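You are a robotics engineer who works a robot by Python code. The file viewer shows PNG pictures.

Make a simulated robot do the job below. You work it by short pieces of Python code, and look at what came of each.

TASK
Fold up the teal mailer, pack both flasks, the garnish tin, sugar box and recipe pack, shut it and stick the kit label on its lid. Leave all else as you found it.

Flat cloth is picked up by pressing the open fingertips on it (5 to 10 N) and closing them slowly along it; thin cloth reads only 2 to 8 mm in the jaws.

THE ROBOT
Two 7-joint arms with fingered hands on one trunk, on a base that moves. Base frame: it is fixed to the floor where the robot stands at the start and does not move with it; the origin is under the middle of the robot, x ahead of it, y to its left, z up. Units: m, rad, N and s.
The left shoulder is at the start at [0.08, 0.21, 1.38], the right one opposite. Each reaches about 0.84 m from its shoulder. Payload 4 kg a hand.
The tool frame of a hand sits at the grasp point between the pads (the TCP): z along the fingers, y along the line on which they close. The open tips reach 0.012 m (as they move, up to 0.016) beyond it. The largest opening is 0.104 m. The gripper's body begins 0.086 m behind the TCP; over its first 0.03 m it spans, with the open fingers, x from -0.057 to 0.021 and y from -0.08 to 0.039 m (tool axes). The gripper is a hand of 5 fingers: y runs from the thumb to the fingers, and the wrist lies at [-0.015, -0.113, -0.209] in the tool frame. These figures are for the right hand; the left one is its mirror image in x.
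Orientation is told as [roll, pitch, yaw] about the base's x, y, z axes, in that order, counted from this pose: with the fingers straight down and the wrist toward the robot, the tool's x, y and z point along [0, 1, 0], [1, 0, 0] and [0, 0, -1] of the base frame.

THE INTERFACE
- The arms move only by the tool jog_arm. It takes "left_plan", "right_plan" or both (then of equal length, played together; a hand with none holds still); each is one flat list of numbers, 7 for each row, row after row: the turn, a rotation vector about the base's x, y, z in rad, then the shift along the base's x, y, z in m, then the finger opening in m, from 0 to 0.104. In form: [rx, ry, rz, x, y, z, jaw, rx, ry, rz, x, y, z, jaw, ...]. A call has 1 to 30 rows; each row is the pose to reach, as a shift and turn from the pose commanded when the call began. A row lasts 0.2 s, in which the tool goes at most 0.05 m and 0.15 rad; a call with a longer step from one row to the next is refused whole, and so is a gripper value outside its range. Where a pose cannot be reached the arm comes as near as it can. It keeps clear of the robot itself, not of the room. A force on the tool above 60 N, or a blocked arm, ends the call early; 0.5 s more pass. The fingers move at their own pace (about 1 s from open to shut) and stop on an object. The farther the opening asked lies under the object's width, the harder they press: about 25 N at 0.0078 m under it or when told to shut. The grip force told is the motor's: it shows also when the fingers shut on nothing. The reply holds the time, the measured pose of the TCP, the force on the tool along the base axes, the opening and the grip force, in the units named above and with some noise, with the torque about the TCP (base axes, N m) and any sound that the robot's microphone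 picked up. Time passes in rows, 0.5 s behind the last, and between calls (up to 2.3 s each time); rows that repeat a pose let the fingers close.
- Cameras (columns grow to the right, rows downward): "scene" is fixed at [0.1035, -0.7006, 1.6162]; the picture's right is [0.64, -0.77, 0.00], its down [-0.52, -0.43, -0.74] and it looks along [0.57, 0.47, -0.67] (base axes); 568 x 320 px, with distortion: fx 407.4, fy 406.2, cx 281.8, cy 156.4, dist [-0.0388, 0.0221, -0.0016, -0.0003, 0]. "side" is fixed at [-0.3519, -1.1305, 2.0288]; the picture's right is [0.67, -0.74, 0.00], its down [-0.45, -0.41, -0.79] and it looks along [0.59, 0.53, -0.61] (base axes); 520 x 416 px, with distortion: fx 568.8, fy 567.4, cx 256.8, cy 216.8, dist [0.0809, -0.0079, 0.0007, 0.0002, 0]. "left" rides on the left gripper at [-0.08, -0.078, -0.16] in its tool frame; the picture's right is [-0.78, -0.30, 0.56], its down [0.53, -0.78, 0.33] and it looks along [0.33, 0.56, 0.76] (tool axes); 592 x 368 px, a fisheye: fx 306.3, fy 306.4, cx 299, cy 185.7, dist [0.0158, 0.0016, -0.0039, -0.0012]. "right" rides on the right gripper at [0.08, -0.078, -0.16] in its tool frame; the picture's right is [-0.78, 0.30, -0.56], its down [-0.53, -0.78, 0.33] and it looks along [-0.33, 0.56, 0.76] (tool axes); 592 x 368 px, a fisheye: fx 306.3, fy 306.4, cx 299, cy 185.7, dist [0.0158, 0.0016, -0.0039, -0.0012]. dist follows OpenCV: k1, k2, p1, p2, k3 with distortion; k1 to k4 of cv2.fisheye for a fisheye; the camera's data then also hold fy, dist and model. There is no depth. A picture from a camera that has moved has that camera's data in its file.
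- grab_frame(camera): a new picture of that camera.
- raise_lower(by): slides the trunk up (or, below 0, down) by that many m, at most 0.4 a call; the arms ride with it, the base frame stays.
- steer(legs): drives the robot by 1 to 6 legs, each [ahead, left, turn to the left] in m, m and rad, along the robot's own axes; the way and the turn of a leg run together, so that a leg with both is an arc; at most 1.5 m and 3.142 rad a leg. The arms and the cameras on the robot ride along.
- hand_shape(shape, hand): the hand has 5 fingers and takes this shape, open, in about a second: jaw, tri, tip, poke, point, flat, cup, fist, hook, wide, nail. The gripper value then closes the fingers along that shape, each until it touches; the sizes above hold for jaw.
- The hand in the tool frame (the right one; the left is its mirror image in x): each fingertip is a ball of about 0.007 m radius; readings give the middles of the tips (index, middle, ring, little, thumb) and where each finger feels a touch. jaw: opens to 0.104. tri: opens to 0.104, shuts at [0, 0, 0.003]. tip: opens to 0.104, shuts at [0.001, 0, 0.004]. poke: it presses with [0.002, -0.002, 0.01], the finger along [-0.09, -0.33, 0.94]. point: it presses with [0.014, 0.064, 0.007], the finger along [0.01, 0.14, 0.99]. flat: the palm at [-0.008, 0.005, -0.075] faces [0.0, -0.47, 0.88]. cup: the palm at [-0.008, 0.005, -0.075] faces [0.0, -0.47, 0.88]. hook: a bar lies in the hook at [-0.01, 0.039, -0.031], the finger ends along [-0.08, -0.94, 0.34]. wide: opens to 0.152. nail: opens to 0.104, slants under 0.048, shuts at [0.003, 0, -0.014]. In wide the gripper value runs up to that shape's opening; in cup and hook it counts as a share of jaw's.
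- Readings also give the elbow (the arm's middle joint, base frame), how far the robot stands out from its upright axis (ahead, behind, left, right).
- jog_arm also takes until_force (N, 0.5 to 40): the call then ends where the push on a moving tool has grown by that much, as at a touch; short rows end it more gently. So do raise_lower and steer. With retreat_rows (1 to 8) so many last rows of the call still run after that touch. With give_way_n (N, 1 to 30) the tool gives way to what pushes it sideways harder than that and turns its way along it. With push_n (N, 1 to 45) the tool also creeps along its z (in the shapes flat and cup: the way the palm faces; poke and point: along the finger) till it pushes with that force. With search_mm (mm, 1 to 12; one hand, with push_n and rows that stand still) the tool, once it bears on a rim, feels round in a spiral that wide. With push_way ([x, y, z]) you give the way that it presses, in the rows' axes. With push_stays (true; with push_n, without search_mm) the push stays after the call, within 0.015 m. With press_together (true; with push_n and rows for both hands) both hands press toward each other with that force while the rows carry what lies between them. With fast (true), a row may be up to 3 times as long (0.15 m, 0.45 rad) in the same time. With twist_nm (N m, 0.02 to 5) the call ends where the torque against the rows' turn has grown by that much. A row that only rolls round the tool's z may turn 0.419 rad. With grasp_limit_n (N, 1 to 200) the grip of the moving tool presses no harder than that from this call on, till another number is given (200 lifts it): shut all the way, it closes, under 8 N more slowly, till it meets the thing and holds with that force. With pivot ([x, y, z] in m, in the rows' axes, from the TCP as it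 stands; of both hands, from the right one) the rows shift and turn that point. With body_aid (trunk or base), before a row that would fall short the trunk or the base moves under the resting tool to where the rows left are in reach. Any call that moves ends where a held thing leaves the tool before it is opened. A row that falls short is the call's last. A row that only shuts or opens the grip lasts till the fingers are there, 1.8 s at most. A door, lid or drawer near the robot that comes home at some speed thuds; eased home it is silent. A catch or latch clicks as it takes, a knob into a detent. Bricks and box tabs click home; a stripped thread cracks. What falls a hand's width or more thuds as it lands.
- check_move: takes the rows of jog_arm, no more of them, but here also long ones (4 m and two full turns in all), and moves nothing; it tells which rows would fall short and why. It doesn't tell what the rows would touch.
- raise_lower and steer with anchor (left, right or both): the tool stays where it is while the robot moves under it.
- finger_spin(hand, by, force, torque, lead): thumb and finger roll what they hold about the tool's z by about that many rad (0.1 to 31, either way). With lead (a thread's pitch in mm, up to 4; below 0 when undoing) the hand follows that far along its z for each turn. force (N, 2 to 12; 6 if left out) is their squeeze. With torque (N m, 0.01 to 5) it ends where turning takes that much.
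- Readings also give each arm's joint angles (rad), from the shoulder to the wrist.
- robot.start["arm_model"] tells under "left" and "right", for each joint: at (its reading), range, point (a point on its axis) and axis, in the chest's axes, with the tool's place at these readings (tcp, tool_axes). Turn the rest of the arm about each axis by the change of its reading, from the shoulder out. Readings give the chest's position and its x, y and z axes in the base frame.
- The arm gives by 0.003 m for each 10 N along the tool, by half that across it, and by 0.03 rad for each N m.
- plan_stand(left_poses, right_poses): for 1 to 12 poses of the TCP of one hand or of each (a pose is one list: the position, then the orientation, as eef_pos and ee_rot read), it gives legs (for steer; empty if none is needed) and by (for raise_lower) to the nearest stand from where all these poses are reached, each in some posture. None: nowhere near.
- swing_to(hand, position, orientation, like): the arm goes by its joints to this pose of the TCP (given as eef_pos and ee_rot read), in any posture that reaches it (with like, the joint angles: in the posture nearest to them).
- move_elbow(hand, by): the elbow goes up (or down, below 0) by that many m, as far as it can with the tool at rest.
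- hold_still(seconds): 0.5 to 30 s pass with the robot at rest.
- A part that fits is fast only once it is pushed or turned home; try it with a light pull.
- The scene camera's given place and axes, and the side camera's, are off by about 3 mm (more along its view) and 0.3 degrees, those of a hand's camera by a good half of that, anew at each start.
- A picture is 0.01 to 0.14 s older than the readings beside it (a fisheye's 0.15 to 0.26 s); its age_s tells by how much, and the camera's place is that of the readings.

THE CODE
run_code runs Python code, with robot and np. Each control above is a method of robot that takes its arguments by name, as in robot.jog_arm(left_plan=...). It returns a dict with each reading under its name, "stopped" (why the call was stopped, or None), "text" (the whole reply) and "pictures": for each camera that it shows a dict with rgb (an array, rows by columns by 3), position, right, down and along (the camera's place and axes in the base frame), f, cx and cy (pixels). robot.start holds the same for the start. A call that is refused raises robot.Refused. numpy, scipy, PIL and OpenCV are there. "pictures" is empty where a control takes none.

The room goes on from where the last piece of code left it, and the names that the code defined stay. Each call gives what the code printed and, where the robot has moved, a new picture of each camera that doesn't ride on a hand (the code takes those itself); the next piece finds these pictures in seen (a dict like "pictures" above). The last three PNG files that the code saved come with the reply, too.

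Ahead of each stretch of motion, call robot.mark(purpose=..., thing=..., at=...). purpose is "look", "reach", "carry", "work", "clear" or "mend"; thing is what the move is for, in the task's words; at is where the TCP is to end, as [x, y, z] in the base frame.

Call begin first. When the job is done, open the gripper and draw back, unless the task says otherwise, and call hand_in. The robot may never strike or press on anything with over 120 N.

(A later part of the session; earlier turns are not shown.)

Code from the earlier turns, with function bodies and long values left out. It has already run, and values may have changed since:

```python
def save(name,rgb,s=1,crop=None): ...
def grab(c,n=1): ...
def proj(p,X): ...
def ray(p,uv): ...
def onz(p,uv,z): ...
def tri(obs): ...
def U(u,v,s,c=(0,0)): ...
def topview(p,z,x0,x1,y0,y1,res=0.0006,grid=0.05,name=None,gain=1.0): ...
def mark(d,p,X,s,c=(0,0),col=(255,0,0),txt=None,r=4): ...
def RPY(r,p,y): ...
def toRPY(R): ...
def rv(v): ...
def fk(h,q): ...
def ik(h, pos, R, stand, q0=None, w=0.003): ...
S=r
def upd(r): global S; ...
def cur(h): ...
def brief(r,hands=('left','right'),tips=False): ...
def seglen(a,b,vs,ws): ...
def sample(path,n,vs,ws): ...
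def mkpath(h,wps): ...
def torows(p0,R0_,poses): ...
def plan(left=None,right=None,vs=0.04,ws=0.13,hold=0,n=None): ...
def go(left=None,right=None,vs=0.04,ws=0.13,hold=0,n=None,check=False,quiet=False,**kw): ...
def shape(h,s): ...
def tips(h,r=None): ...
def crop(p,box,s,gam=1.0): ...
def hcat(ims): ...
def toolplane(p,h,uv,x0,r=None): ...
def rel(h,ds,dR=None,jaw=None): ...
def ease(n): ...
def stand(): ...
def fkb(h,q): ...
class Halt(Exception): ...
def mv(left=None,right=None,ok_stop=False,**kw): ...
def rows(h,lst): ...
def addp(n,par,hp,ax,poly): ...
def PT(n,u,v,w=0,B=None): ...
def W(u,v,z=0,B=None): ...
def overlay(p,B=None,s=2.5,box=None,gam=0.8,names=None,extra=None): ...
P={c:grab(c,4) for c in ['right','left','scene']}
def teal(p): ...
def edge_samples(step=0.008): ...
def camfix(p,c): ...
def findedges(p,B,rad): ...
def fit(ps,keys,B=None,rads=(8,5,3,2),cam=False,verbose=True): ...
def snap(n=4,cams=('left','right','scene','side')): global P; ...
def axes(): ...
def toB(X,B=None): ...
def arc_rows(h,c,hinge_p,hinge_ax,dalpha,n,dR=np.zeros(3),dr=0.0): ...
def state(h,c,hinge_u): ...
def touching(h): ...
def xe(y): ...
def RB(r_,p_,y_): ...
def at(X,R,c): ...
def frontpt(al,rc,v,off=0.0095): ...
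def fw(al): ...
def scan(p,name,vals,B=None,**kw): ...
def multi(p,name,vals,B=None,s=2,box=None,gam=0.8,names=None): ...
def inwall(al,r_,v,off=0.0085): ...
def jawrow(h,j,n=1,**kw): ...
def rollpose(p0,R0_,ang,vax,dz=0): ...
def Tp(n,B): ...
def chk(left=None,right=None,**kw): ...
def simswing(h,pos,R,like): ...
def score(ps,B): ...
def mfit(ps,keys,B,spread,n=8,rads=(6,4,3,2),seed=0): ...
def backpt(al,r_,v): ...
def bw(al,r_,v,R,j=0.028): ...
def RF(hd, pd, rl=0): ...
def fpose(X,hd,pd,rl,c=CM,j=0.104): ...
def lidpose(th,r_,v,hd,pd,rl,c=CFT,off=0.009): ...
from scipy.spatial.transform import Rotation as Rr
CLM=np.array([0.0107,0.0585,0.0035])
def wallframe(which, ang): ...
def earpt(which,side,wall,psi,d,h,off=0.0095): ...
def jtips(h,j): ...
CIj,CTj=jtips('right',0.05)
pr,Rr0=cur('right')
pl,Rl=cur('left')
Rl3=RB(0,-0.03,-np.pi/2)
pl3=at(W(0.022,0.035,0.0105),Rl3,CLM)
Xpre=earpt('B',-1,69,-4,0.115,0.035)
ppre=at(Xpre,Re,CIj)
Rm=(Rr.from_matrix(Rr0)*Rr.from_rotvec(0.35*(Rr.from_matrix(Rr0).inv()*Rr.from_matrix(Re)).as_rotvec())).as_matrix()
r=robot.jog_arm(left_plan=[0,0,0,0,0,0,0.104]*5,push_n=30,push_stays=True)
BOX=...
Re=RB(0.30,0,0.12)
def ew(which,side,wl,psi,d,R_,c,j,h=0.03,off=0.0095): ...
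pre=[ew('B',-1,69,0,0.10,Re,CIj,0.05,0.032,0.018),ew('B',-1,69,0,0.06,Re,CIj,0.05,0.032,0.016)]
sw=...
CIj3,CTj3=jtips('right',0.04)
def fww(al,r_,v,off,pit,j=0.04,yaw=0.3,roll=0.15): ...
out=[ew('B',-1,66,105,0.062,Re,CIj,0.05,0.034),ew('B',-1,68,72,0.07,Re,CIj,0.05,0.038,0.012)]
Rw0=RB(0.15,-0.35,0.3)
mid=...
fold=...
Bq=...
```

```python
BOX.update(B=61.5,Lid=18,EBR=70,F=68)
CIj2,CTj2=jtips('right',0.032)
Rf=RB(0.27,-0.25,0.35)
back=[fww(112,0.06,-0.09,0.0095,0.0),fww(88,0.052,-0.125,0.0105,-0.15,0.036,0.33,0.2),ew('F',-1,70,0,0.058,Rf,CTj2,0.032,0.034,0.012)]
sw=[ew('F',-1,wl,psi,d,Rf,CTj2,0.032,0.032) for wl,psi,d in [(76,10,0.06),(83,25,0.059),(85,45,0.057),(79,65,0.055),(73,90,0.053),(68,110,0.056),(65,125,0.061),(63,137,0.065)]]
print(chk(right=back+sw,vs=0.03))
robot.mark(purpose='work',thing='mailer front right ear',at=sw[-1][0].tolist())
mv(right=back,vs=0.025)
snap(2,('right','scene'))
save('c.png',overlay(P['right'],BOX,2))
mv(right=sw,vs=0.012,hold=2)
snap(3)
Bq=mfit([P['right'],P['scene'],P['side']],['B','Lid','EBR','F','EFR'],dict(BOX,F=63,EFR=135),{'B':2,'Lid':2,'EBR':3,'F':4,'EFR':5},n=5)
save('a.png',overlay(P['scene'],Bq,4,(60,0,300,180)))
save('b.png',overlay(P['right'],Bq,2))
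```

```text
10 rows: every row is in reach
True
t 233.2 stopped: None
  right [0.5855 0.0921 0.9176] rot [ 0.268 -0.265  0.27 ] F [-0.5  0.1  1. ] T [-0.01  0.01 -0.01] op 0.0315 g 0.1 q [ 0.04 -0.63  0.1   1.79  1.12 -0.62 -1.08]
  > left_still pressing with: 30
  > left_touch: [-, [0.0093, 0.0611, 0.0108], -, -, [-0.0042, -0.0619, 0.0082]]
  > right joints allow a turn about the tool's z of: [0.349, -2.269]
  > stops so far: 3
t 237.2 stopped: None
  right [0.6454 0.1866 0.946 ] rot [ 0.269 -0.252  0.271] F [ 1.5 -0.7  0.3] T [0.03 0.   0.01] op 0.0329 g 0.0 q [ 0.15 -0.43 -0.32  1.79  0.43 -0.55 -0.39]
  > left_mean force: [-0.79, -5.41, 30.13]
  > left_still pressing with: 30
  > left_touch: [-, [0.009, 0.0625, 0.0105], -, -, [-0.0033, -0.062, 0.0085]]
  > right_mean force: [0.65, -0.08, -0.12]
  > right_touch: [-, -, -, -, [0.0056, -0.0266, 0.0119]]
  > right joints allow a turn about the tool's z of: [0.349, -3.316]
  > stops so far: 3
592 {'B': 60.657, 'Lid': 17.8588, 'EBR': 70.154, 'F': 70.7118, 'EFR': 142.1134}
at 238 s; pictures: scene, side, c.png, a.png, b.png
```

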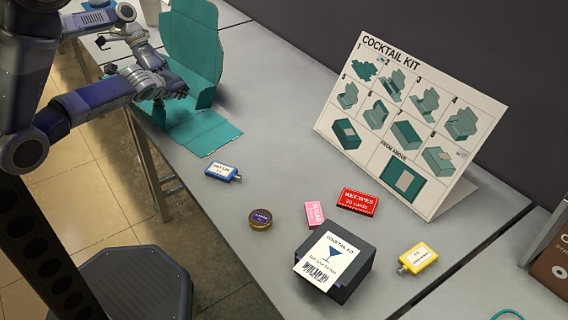

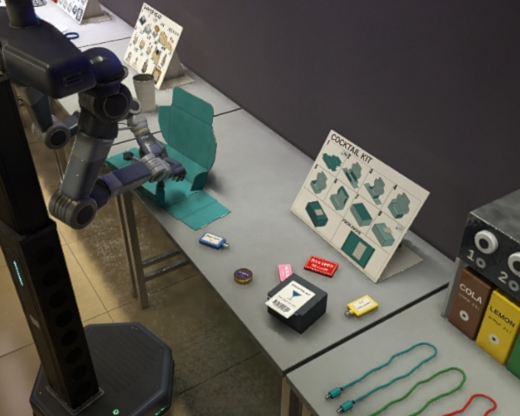

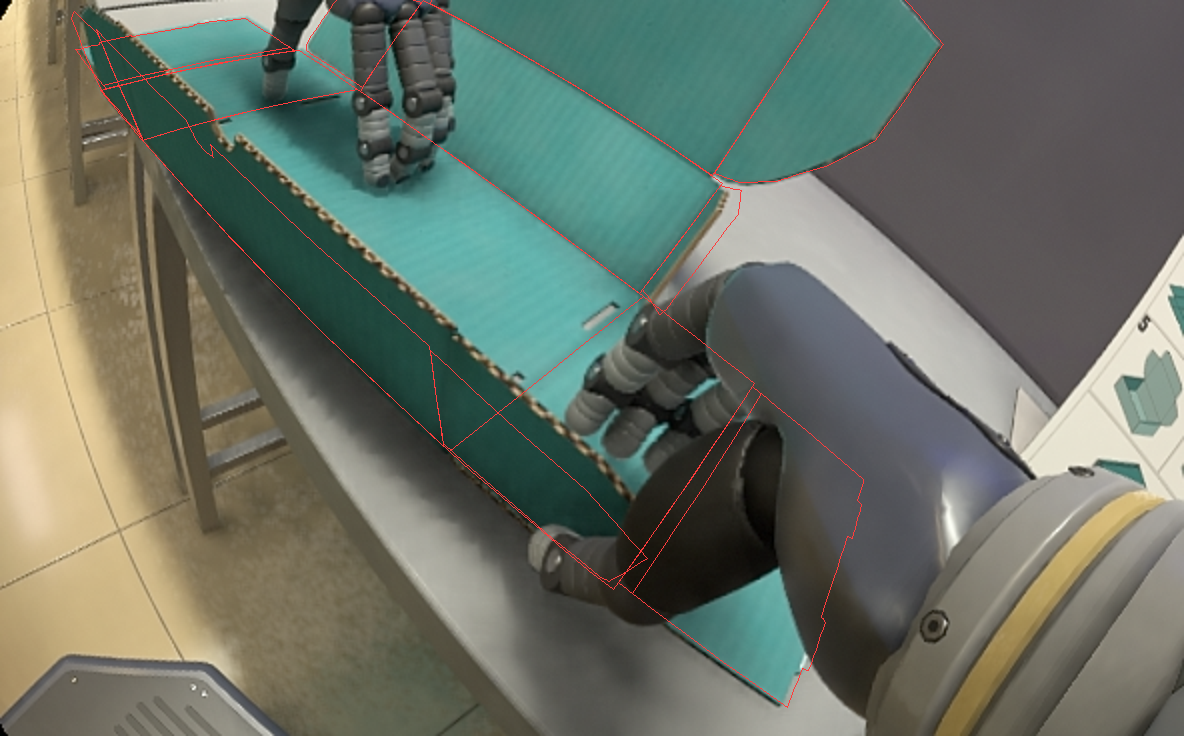

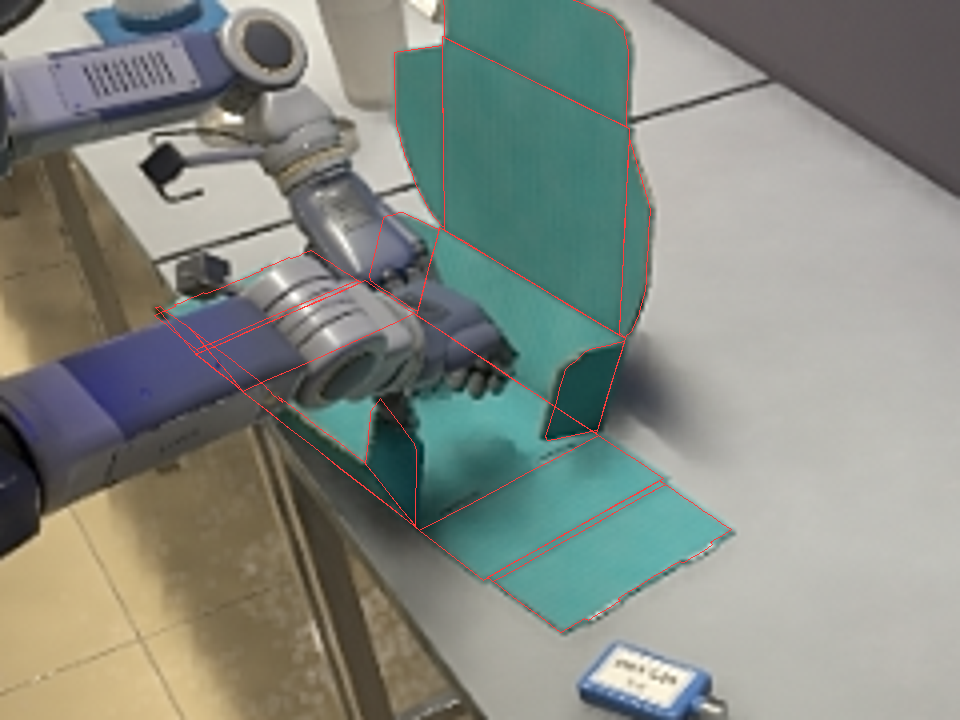

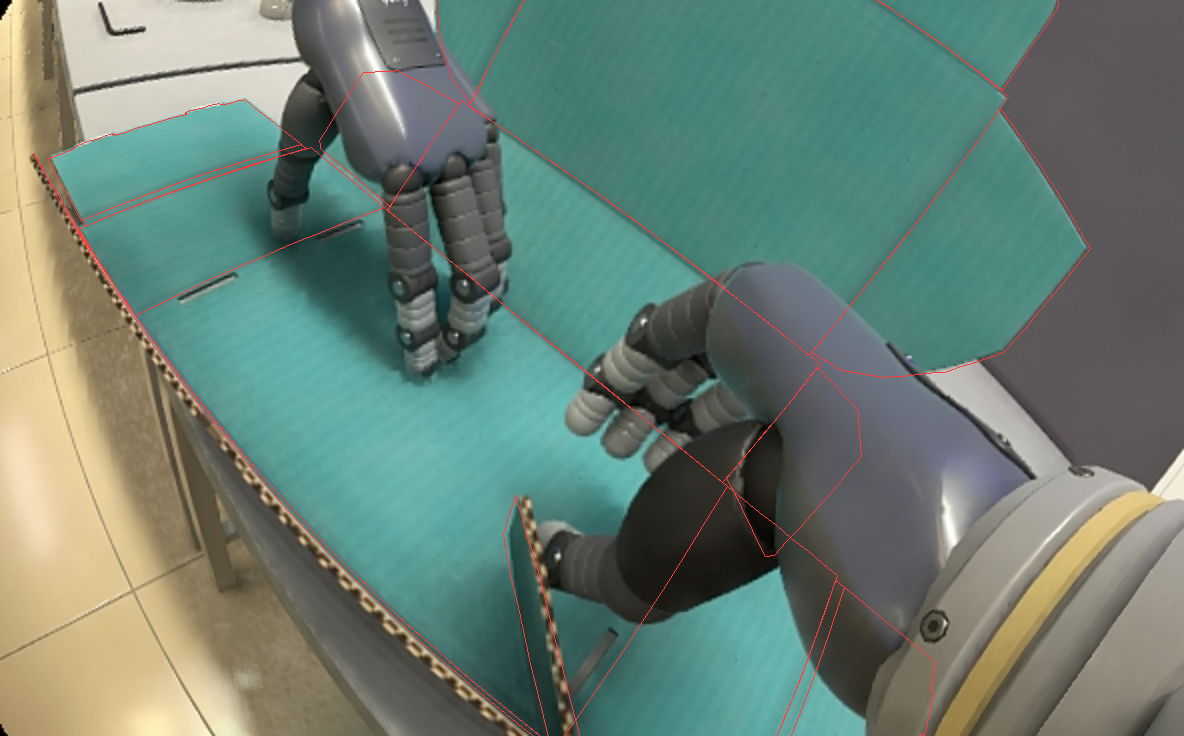

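```python
sw=[ew('F',-1,wl,psi,d,Rf,CTj2,0.032,0.032) for wl,psi,d in [(68,152,0.064),(67,166,0.062)]]
robot.mark(purpose='work',thing='mailer front right ear',at=sw[-1][0].tolist())
mv(right=sw,vs=0.006,until_force=2.5,ok_stop=True)
snap(3)
Bq=mfit([P['right'],P['scene'],P['side']],['B','F','EFR'],dict(Bq,F=66,EFR=158),{'B':1,'F':4,'EFR':7},n=5)
save('a.png',overlay(P['scene'],Bq,4,(60,0,300,180)))
save('b.png',overlay(P['right'],Bq,2))
```

```text
t 239.4 stopped: None
  right [0.626  0.2038 0.9297] rot [ 0.269 -0.252  0.271] F [ 0.2 -1.   0.4] T [0.   0.02 0.02] op 0.0312 g 0.1 q [ 0.15 -0.48 -0.38  1.75  0.39 -0.45 -0.38]
  > left_still pressing with: 30
  > left_touch: [-, [0.0101, 0.0613, 0.0111], -, -, [-0.0036, -0.0614, 0.0078]]
  > right_touch: [-, -, -, -, [0.0028, -0.032, 0.0058]]
  > right joints allow a turn about the tool's z of: [0.175, -3.142]
  > stops so far: 3
589 {'B': 60.6784, 'F': 68.2534, 'EFR': 178.7455}
at 240 s; pictures: scene, side, a.png, b.png
```

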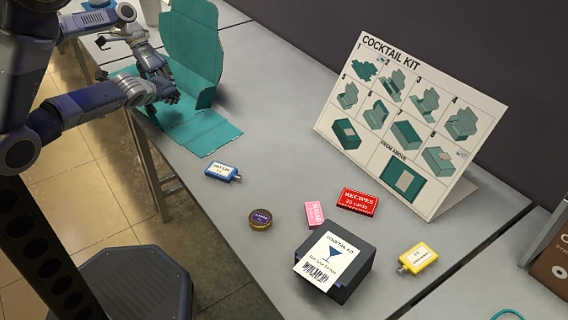

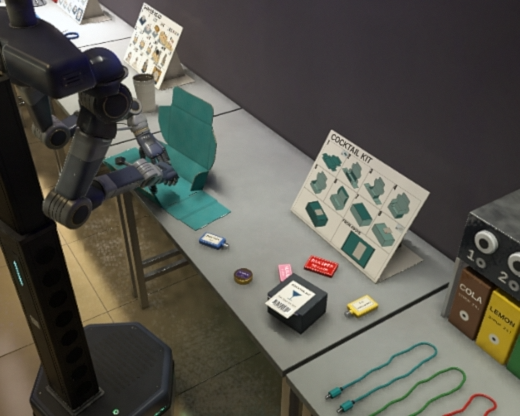

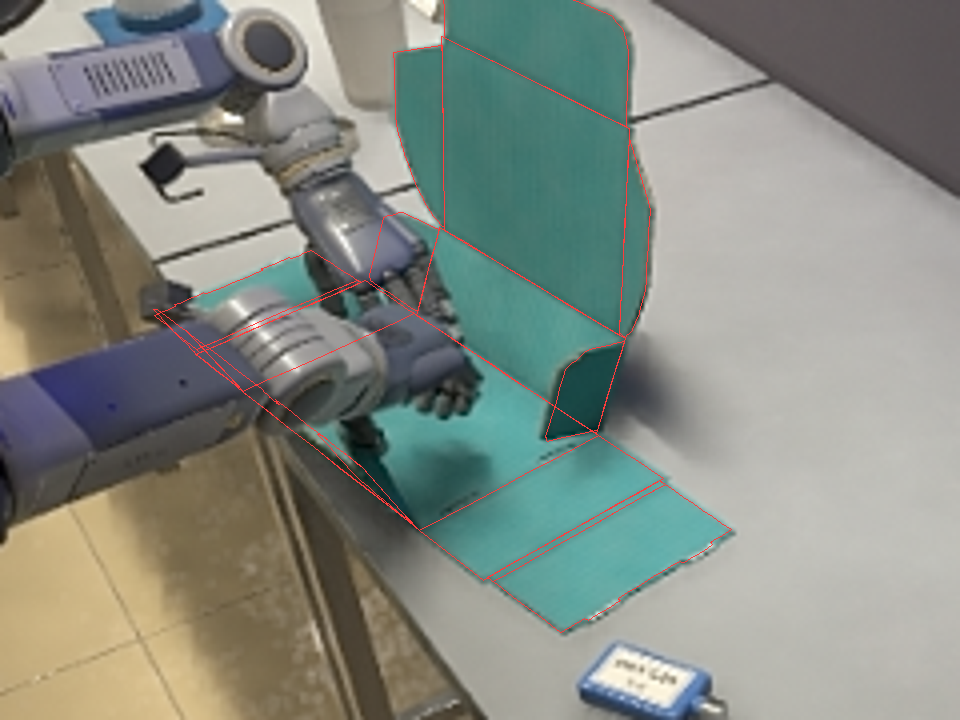

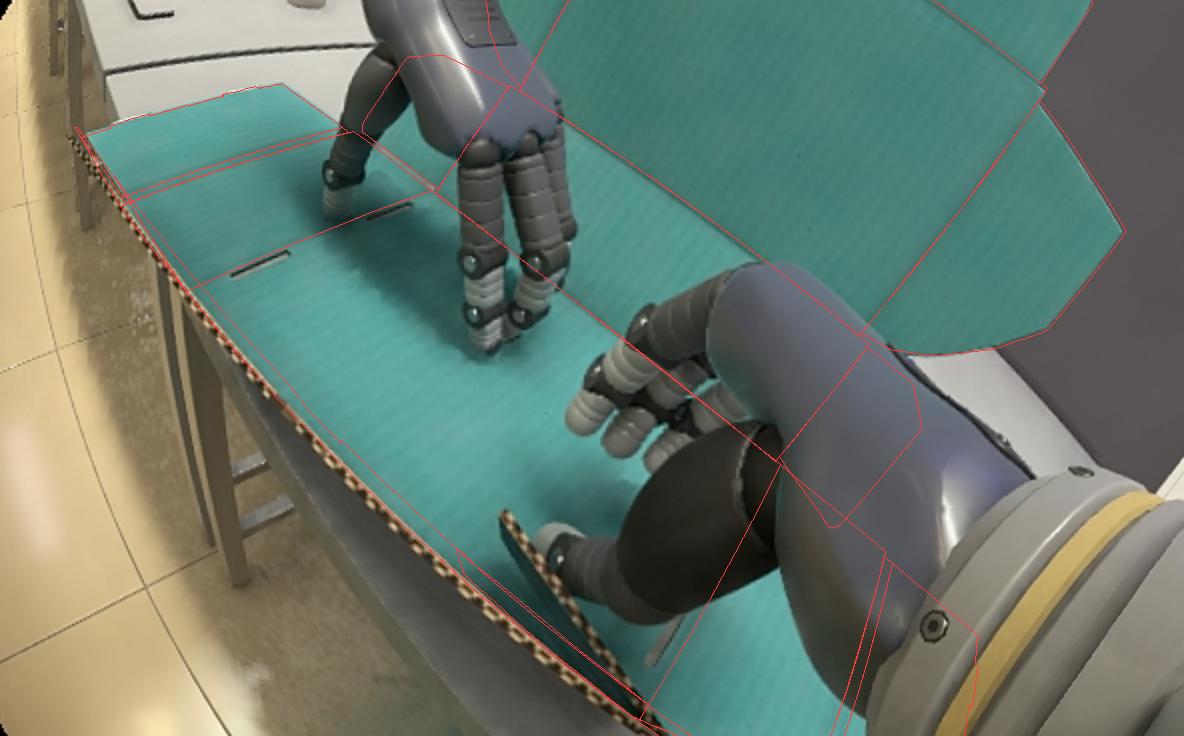

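```python
BOX.update(B=61,F=72,EFR=82)
Rh=RB(0,0,1.0)
CRM=np.array([-0.011,0.0495,0.004])
ph=W(0.0,-0.045,0.0095)
Rh1=RB(0.15,-0.12,0.65)
rel_=[ew('F',-1,70,140,0.062,Rf,CTj2,0.032,0.04),ew('F',-1,72,112,0.06,Rf,CTj2,0.035,0.058),(at(W(-0.04,-0.112,0.105),Rh1,CTj2),Rh1,0.045),(W(-0.003,-0.05,0.085),Rh,0.07),(ph+[0,0,0.03],Rh,0.085),(ph+[0,0,0.006],Rh,0.085)]
pl,Rl=cur('left')
print(chk(right=rel_,vs=0.03))
print([toB(t,BOX).round(3) for t in tips('left')])
for c in ([0.006,0.0495,0.003],[-0.043,0.048,-0.019],[0,-0.05,0.002],[0.024,0.066,-0.04],[0.08,-0.078,-0.16]): print(toB(ph+Rh@np.array(c),BOX).round(3))
```

```text
11 rows: every row is in reach
True
[array([0.006, 0.02 , 0.008]), array([0.024, 0.019, 0.007]), array([0.042, 0.019, 0.012]), array([0.056, 0.023, 0.029]), array([0.013, 0.134, 0.007])]
[ 0.022 -0.     0.006]
[ 0.062 -0.028  0.028]
[-0.027 -0.087  0.007]
[0.015 0.024 0.049]
[-0.109 -0.067  0.169]
at 242 s; pictures: scene, side
```

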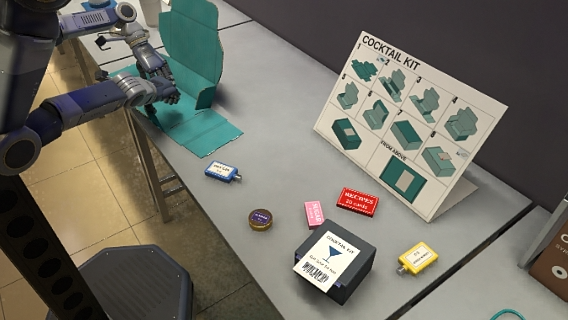

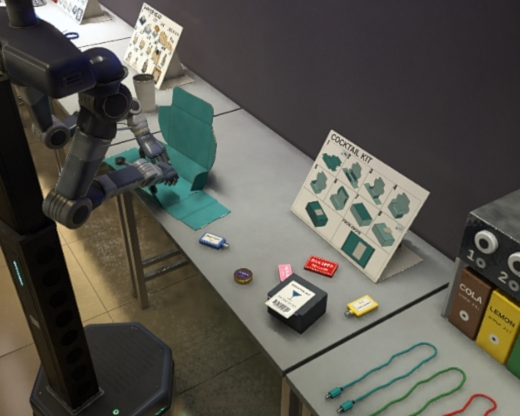

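```python
robot.mark(purpose='clear',thing='mailer front right ear',at=rel_[2][0].tolist())
mv(right=rel_[:3],vs=0.022,quiet=True)
CILj,CTLj=jtips('left',0.05)
ReL=RB(-0.30,0,-0.12)
preL=[ew('B',1,61,0,0.115,ReL,CILj,0.05,0.036,0.018),ew('B',1,61,0,0.06,ReL,CILj,0.05,0.034,0.017)]
Lw=[(pl+[0,0,0.025],Rl,0.104),(W(0.012,0.15,0.045),RB(-0.08,0,-1.15),0.08),(W(0.02,0.235,0.05),RB(-0.22,0,-0.5),0.06),preL[0]]
pr,Rr0=cur('right')
Rw=[(pr,Rr0,0.045),(W(-0.005,-0.065,0.09),RB(0.05,-0.04,0.9),0.07),(ph+[0,0,0.03],Rh,0.085),(ph+[0,0,0.005],Rh,0.085)]
robot.mark(purpose='reach',thing='mailer base (hold) and back left ear',at=ph.tolist())
mv(left=Lw,right=Rw,vs=0.035,hold=1)
r=robot.jog_arm(right_plan=[0,0,0,0,0,0,0.085]*5,push_n=30,push_stays=True); upd(r); brief(r)
snap(3)
BOX=mfit([P['left'],P['right'],P['scene'],P['side']],['B','Lid','EBR','F','EFR','x','y','yaw'],BOX,{'B':2,'Lid':2,'EBR':3,'F':4,'EFR':5,'x':0.002,'y':0.002,'yaw':0.005},n=4)
save('a.png',overlay(P['scene'],BOX,4,(60,0,300,180)))
save('b.png',overlay(P['right'],BOX,2))
save('c.png',overlay(P['left'],BOX,2))
```

```text
t 247.6 stopped: None
  left [0.7824 0.5065 0.8989] rot [-0.311  0.04  -0.214] F [-4.1 -0.2 13.2] T [ 0.27 -0.34  0.11] op 0.0489 g 0.2 q [ 0.55  0.33 -0.12  1.09  0.68 -1.14 -0.74]
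  right [0.6743 0.2133 0.8984] rot [0.002 0.002 0.915] F [ 0.  -0.1  0.5] T [0.02 0.02 0.03] op 0.0845 g 0.1 q [-0.07 -0.01 -0.3   1.5   0.39 -0.96 -0.69]
  > left_touch: [-, [0.0165, 0.0313, 0.0115], [0.0313, 0.0303, 0.0077], -, -]
  > left joints allow a turn about the tool's z of: [1.047, -2.443]
  > right joints allow a turn about the tool's z of: [3.316, -2.793]
  > stops so far: 3
t 249.1 stopped: None
  left [0.7798 0.5075 0.8975] rot [-0.31   0.038 -0.21 ] F [-2.8  1.  10.3] T [ 0.22 -0.34  0.07] op 0.0492 g 0.0 q [ 0.55  0.33 -0.12  1.09  0.68 -1.14 -0.74]
  right [0.6777 0.2155 0.8932] rot [-0.009 -0.016  0.918] F [-4.8 -1.5 31.8] T [-0.07 -0.04  0.07] op 0.0819 g 0.0 q [-0.07 -0.01 -0.3   1.47  0.4  -0.92 -0.7 ]
  > left_mean force: [-4.05, 0.33, 12.47]
  > left_touch: [-, -, [0.031, 0.0351, 0.0082], -, -]
  > right_mean force: [-2.04, 0.03, 19.37]
  > right_still pressing with: 30
  > right_touch: [-, [-0.0089, 0.0457, 0.0109], -, -, [0.0036, -0.0589, 0.0087]]
  > right joints allow a turn about the tool's z of: [3.316, -2.793]
  > stops so far: 3
535 {'B': 59.5372, 'Lid': 19.1332, 'EBR': 68.7035, 'F': 64.3019, 'EFR': 85.3593, 'x': 0.6796, 'y': 0.263, 'yaw': -0.0854}
at 249 s; pictures: scene, side, a.png, b.png, c.png
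```

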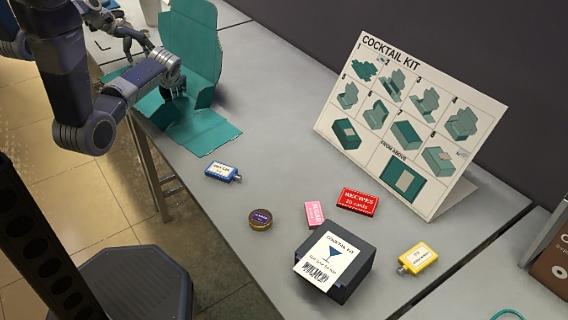

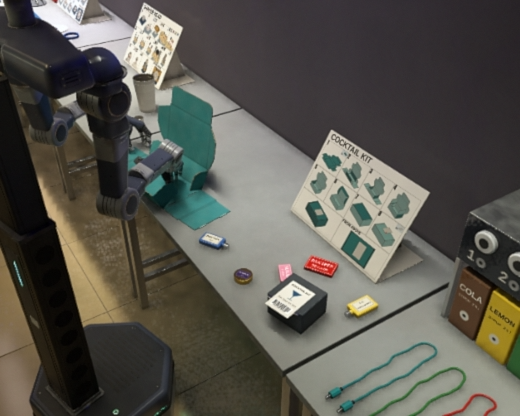

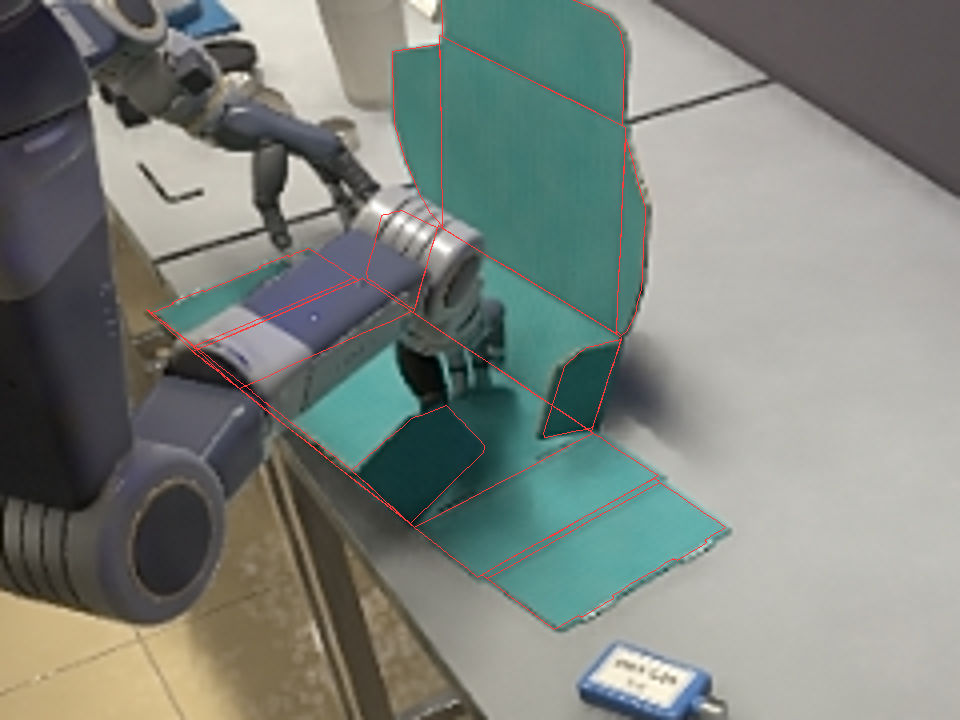

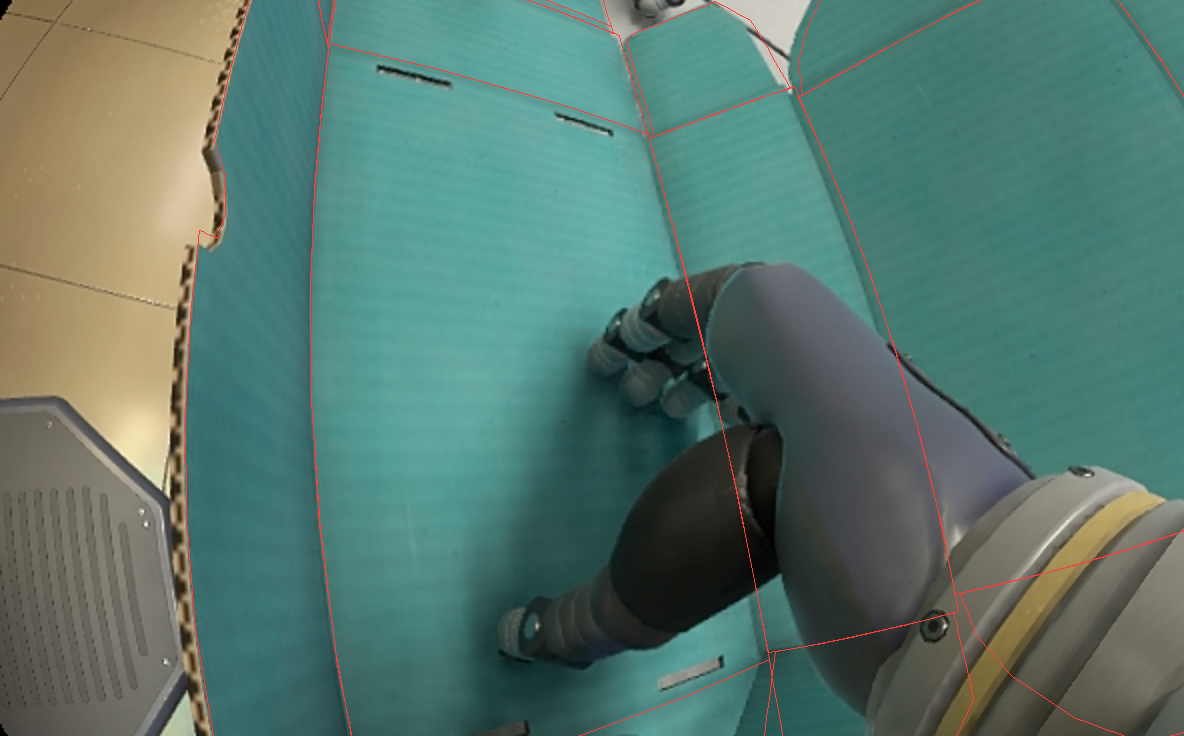

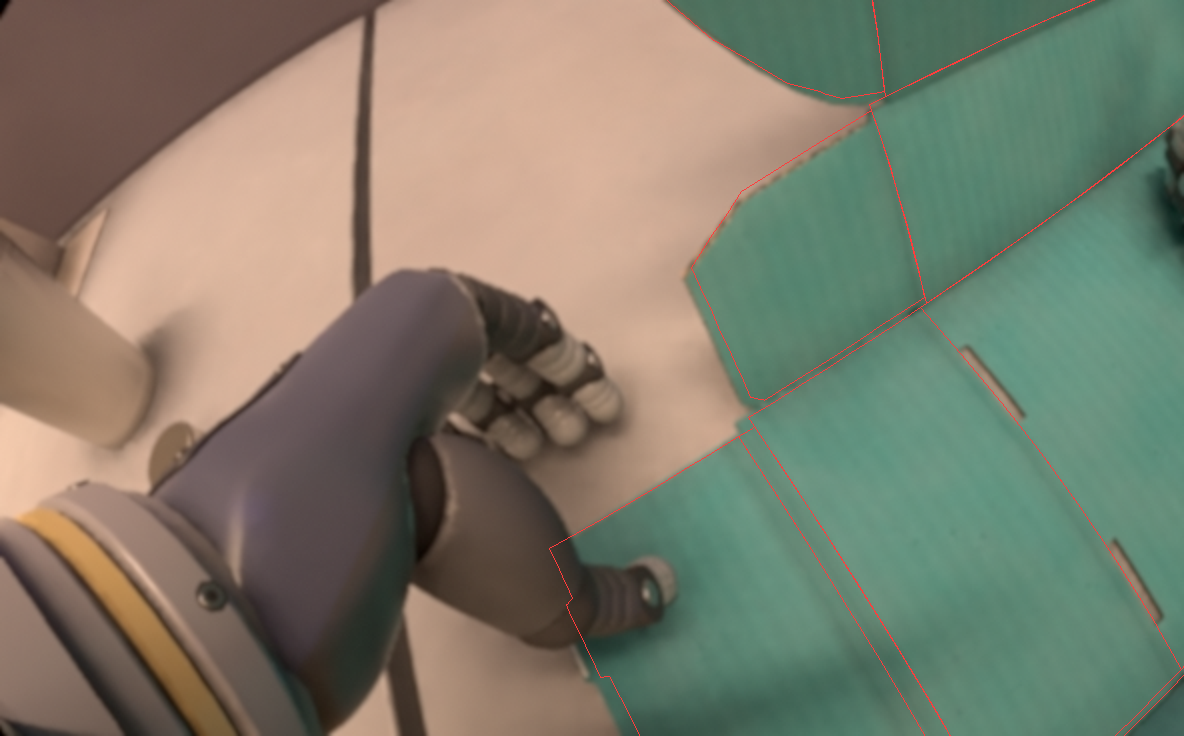

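```python
def meas(h):
    return np.array(S[h+'_eef_pos'],float), RPY(*S[h+'_ee_rot'])
print(cur('left')[0],meas('left')[0], np.abs(cur('left')[1]-meas('left')[1]).max())
def cur(h):
    p,R_=meas(h); F=np.array(S[h+'_contact_force'],float); T=np.array(S[h+'_wrist_torque'],float)
    if np.linalg.norm(F)>4:
        z=R_[:,2]; Fa=z*(F@z)
        p=p-0.0003*Fa-0.00015*(F-Fa); R_=Rr.from_rotvec(-0.03*T).as_matrix()@R_
    return p,R_
def tips(h,r=None):
    r=r or S; p=np.array(r[h+'_eef_pos']); R_=RPY(*r[h+'_ee_rot'])
    return [p+R_@np.array(c) for c in r[h+'_fingertips']]
BOX.update(y=0.2615)
ReL=RB(-0.30,0,-0.12)
preL=[ew('B',1,60,0,0.105,ReL,CILj,0.05,0.039,0.018),ew('B',1,60,0,0.06,ReL,CILj,0.05,0.036,0.016)]
sw=[ew('B',1,wl,psi,d,ReL,CILj,0.05,0.033) for wl,psi,d in [(67,10,0.06),(77,25,0.059),(80,45,0.057),(76,65,0.055),(72,90,0.053),(68,110,0.056),(65,125,0.061),(63,136,0.065)]]
print(chk(left=preL+sw,vs=0.03))
robot.mark(purpose='reach',thing='mailer back left ear',at=preL[-1][0].tolist())
mv(left=preL,vs=0.025)
print(meas('left')[0]-preL[-1][0])
robot.mark(purpose='work',thing='mailer back left ear',at=sw[-1][0].tolist())
mv(left=sw,vs=0.012,hold=1)
snap(3)
Bq=mfit([P['left'],P['right'],P['scene'],P['side']],['B','Lid','EBL'],dict(BOX,B=62,EBL=133),{'B':3,'Lid':2,'EBL':6},n=4)
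save('a.png',overlay(P['scene'],Bq,4,(60,0,300,180)))
save('b.png',overlay(P['right'],Bq,2))
save('c.png',overlay(P['left'],Bq,2))
```

```text
[0.7798 0.5075 0.8975] [0.7798 0.5075 0.8975] 0.0
8 rows: every row is in reach
True
t 250.2 stopped: None
  left [0.7746 0.4466 0.9066] rot [-0.302  0.01  -0.209] F [ 0.2  0.  -0.2] T [-0.02 -0.01  0.01] op 0.0496 g 0.1 q [ 0.45  0.21 -0.16  1.25  0.64 -1.07 -0.6 ]
  > right_still pressing with: 30
  > right_touch: [-, [-0.0081, 0.0488, 0.0119], -, -, [0.0033, -0.0569, 0.0101]]
  > left joints allow a turn about the tool's z of: [1.396, -2.793]
  > stops so far: 3
[-0.0026 -0.0004 -0.0016]
t 253.5 stopped: None
  left [0.7069 0.352  0.9375] rot [-0.305 -0.004 -0.209] F [0.2 1.  0.8] T [ 0.02 -0.04  0.01] op 0.0496 g 0.1 q [ 0.36 -0.1  -0.27  1.66  0.47 -1.03 -0.35]
  > left_touch: [[-0.0109, 0.0393, 0.0066], -, -, -, -]
  > right_still pressing with: 30
  > right_touch: [[0.0099, 0.0514, 0.0106], [-0.0085, 0.0528, 0.0109], -, -, [0.0038, -0.0593, 0.0099]]
  > left joints allow a turn about the tool's z of: [2.967, -2.793]
  > stops so far: 3
526 {'B': 63.3587, 'Lid': 16.2078, 'EBL': 135.0302}
at 253 s; pictures: scene, side, a.png, b.png, c.png
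```

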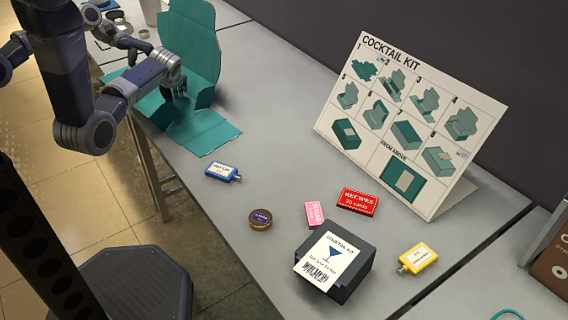

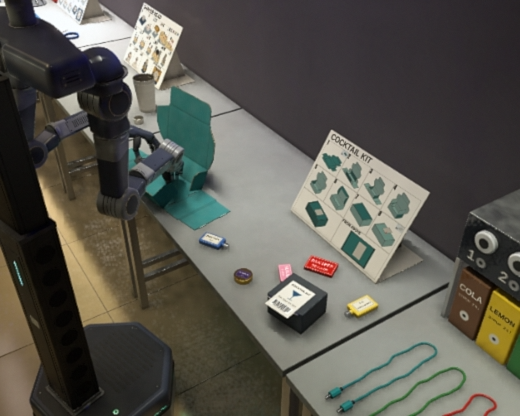

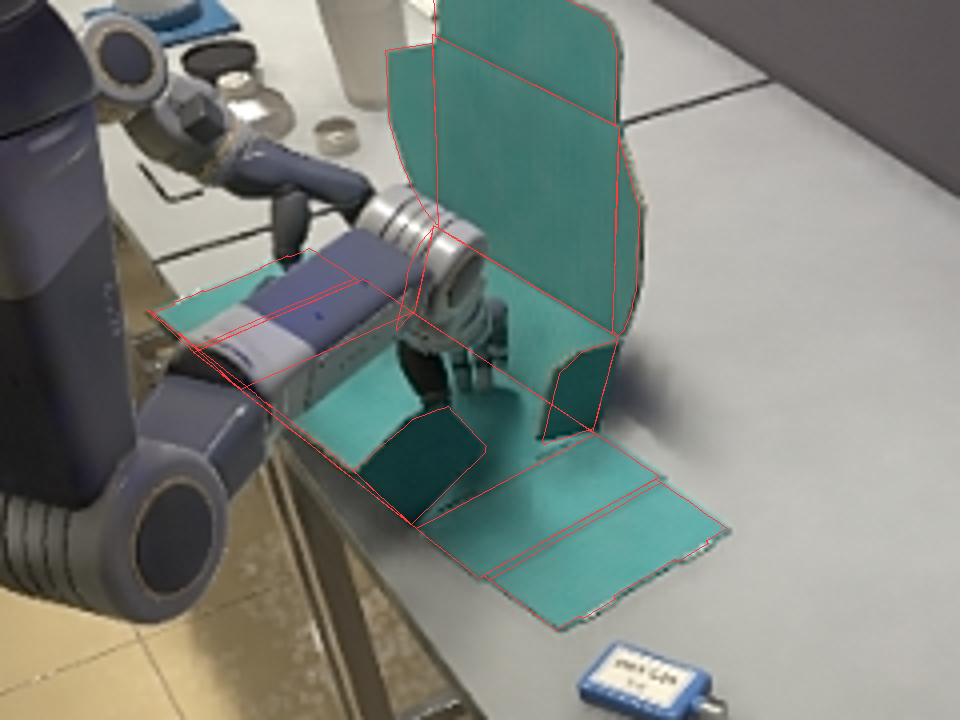

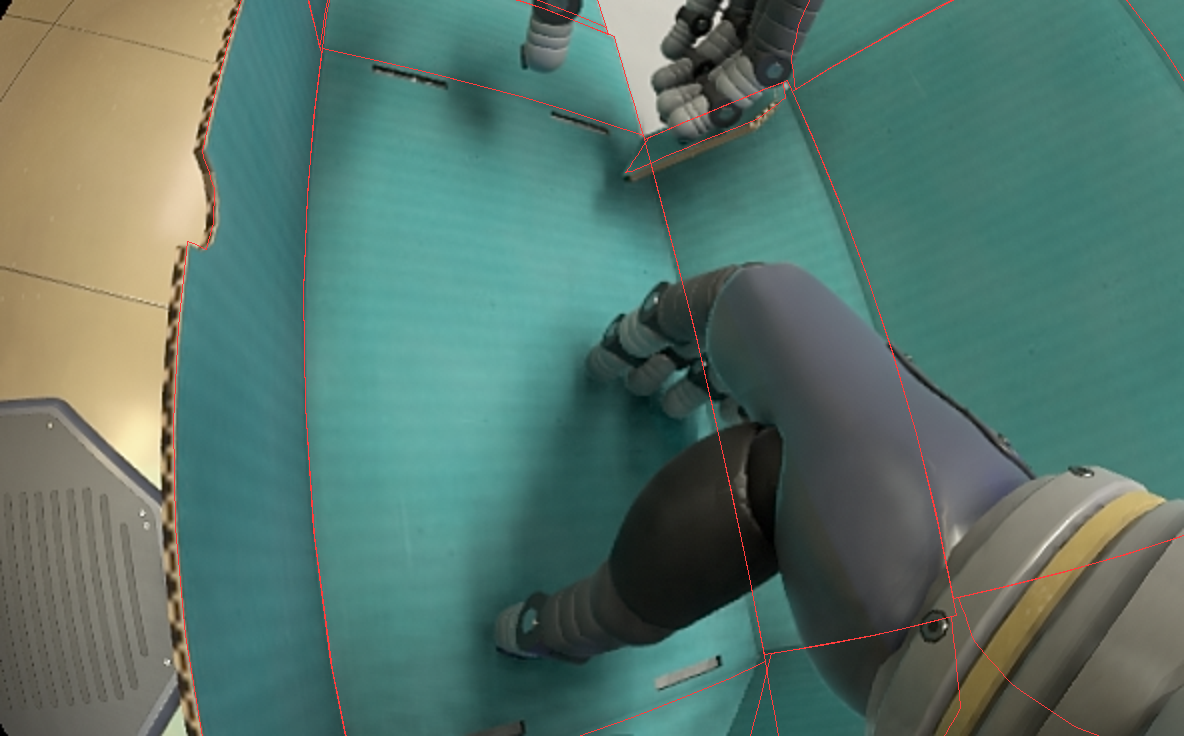

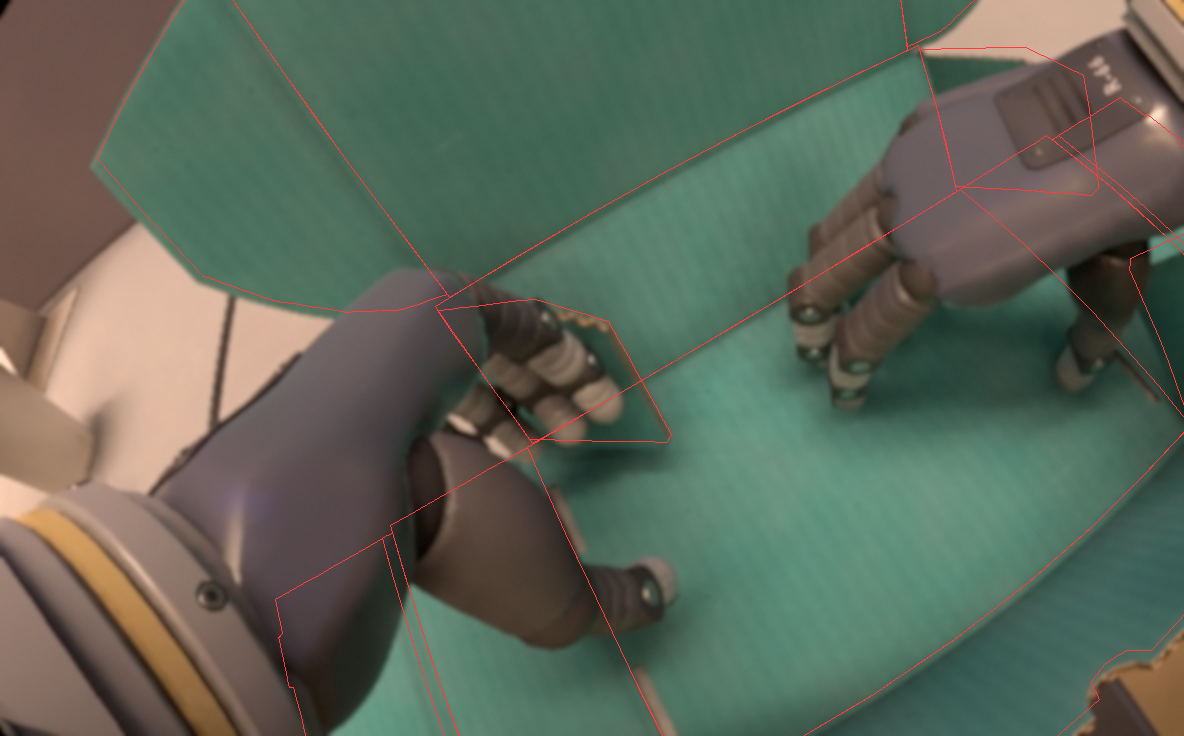

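```python
BOX.update(B=62,EBL=70,F=65)
CIL2,CTL2=jtips('left',0.032)
RfL=RB(-0.27,-0.25,-0.35); RmL=RB(-0.29,-0.12,-0.24)
out=[ew('B',1,63,105,0.062,ReL,CILj,0.05,0.034),ew('B',1,63,70,0.07,ReL,CILj,0.05,0.036,0.012),(at(W(-0.06,0.222,0.042),RmL,CTL2),RmL,0.04),ew('F',1,65,0,0.105,RfL,CTL2,0.032,0.038,0.018),ew('F',1,65,0,0.06,RfL,CTL2,0.032,0.035,0.015)]
sw=[ew('F',1,wl,psi,d,RfL,CTL2,0.032,0.032) for wl,psi,d in [(72,10,0.06),(81,25,0.059),(84,45,0.057),(79,65,0.055),(75,90,0.053),(72,110,0.056),(70,125,0.061),(68,137,0.065)]]
print(chk(left=out+sw,vs=0.04))
robot.mark(purpose='reach',thing='mailer front left ear',at=out[-1][0].tolist())
mv(left=out,vs=0.028)
snap(2,('left','scene'))
save('c.png',overlay(P['left'],BOX,2))
robot.mark(purpose='work',thing='mailer front left ear',at=sw[-1][0].tolist())
mv(left=sw,vs=0.012,hold=1)
snap(3)
Bq=mfit([P['left'],P['right'],P['scene'],P['side']],['B','Lid','EBL','F','EFL'],dict(BOX,F=68,EFL=137),{'B':2,'Lid':2,'EBL':3,'F':3,'EFL':5},n=4)
save('a.png',overlay(P['left'],Bq,2))
save('b.png',overlay(P['right'],Bq,2))
```

```text
11 rows: every row is in reach
True
t 256.6 stopped: None
  left [0.6097 0.4427 0.9154] rot [-0.265 -0.249 -0.435] F [0.1 1.  0. ] T [-0.03 -0.01  0.02] op 0.0315 g 0.0 q [ 0.7  -0.28  0.06  1.62  0.97 -1.36 -1.38]
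  > right_still pressing with: 30
  > right_touch: [[0.0094, 0.0515, 0.0111], [-0.0088, 0.053, 0.0111], -, -, [0.0046, -0.059, 0.0101]]
  > left joints allow a turn about the tool's z of: [3.316, -0.524]
  > stops so far: 3
t 259.9 stopped: None
  left [0.6631 0.3375 0.9425] rot [-0.267 -0.25  -0.436] F [ 0.  -0.1  0.6] T [0.01 0.02 0.01] op 0.0314 g 0.0 q [ 0.52 -0.31 -0.24  1.72  0.83 -1.01 -1.  ]
  > left_touch: [-, -, -, -, [-0.0067, -0.0277, 0.0076]]
  > right_still pressing with: 30
  > right_touch: [[0.0106, 0.0504, 0.0107], [-0.0081, 0.0532, 0.011], -, -, [0.0046, -0.0586, 0.0096]]
  > left joints allow a turn about the tool's z of: [3.665, -0.349]
  > stops so far: 3
601 {'B': 60.9319, 'Lid': 16.507, 'EBL': 72.7625, 'F': 70.6111, 'EFL': 141.2028}
at 260 s; pictures: scene, side, c.png, a.png, b.png
```

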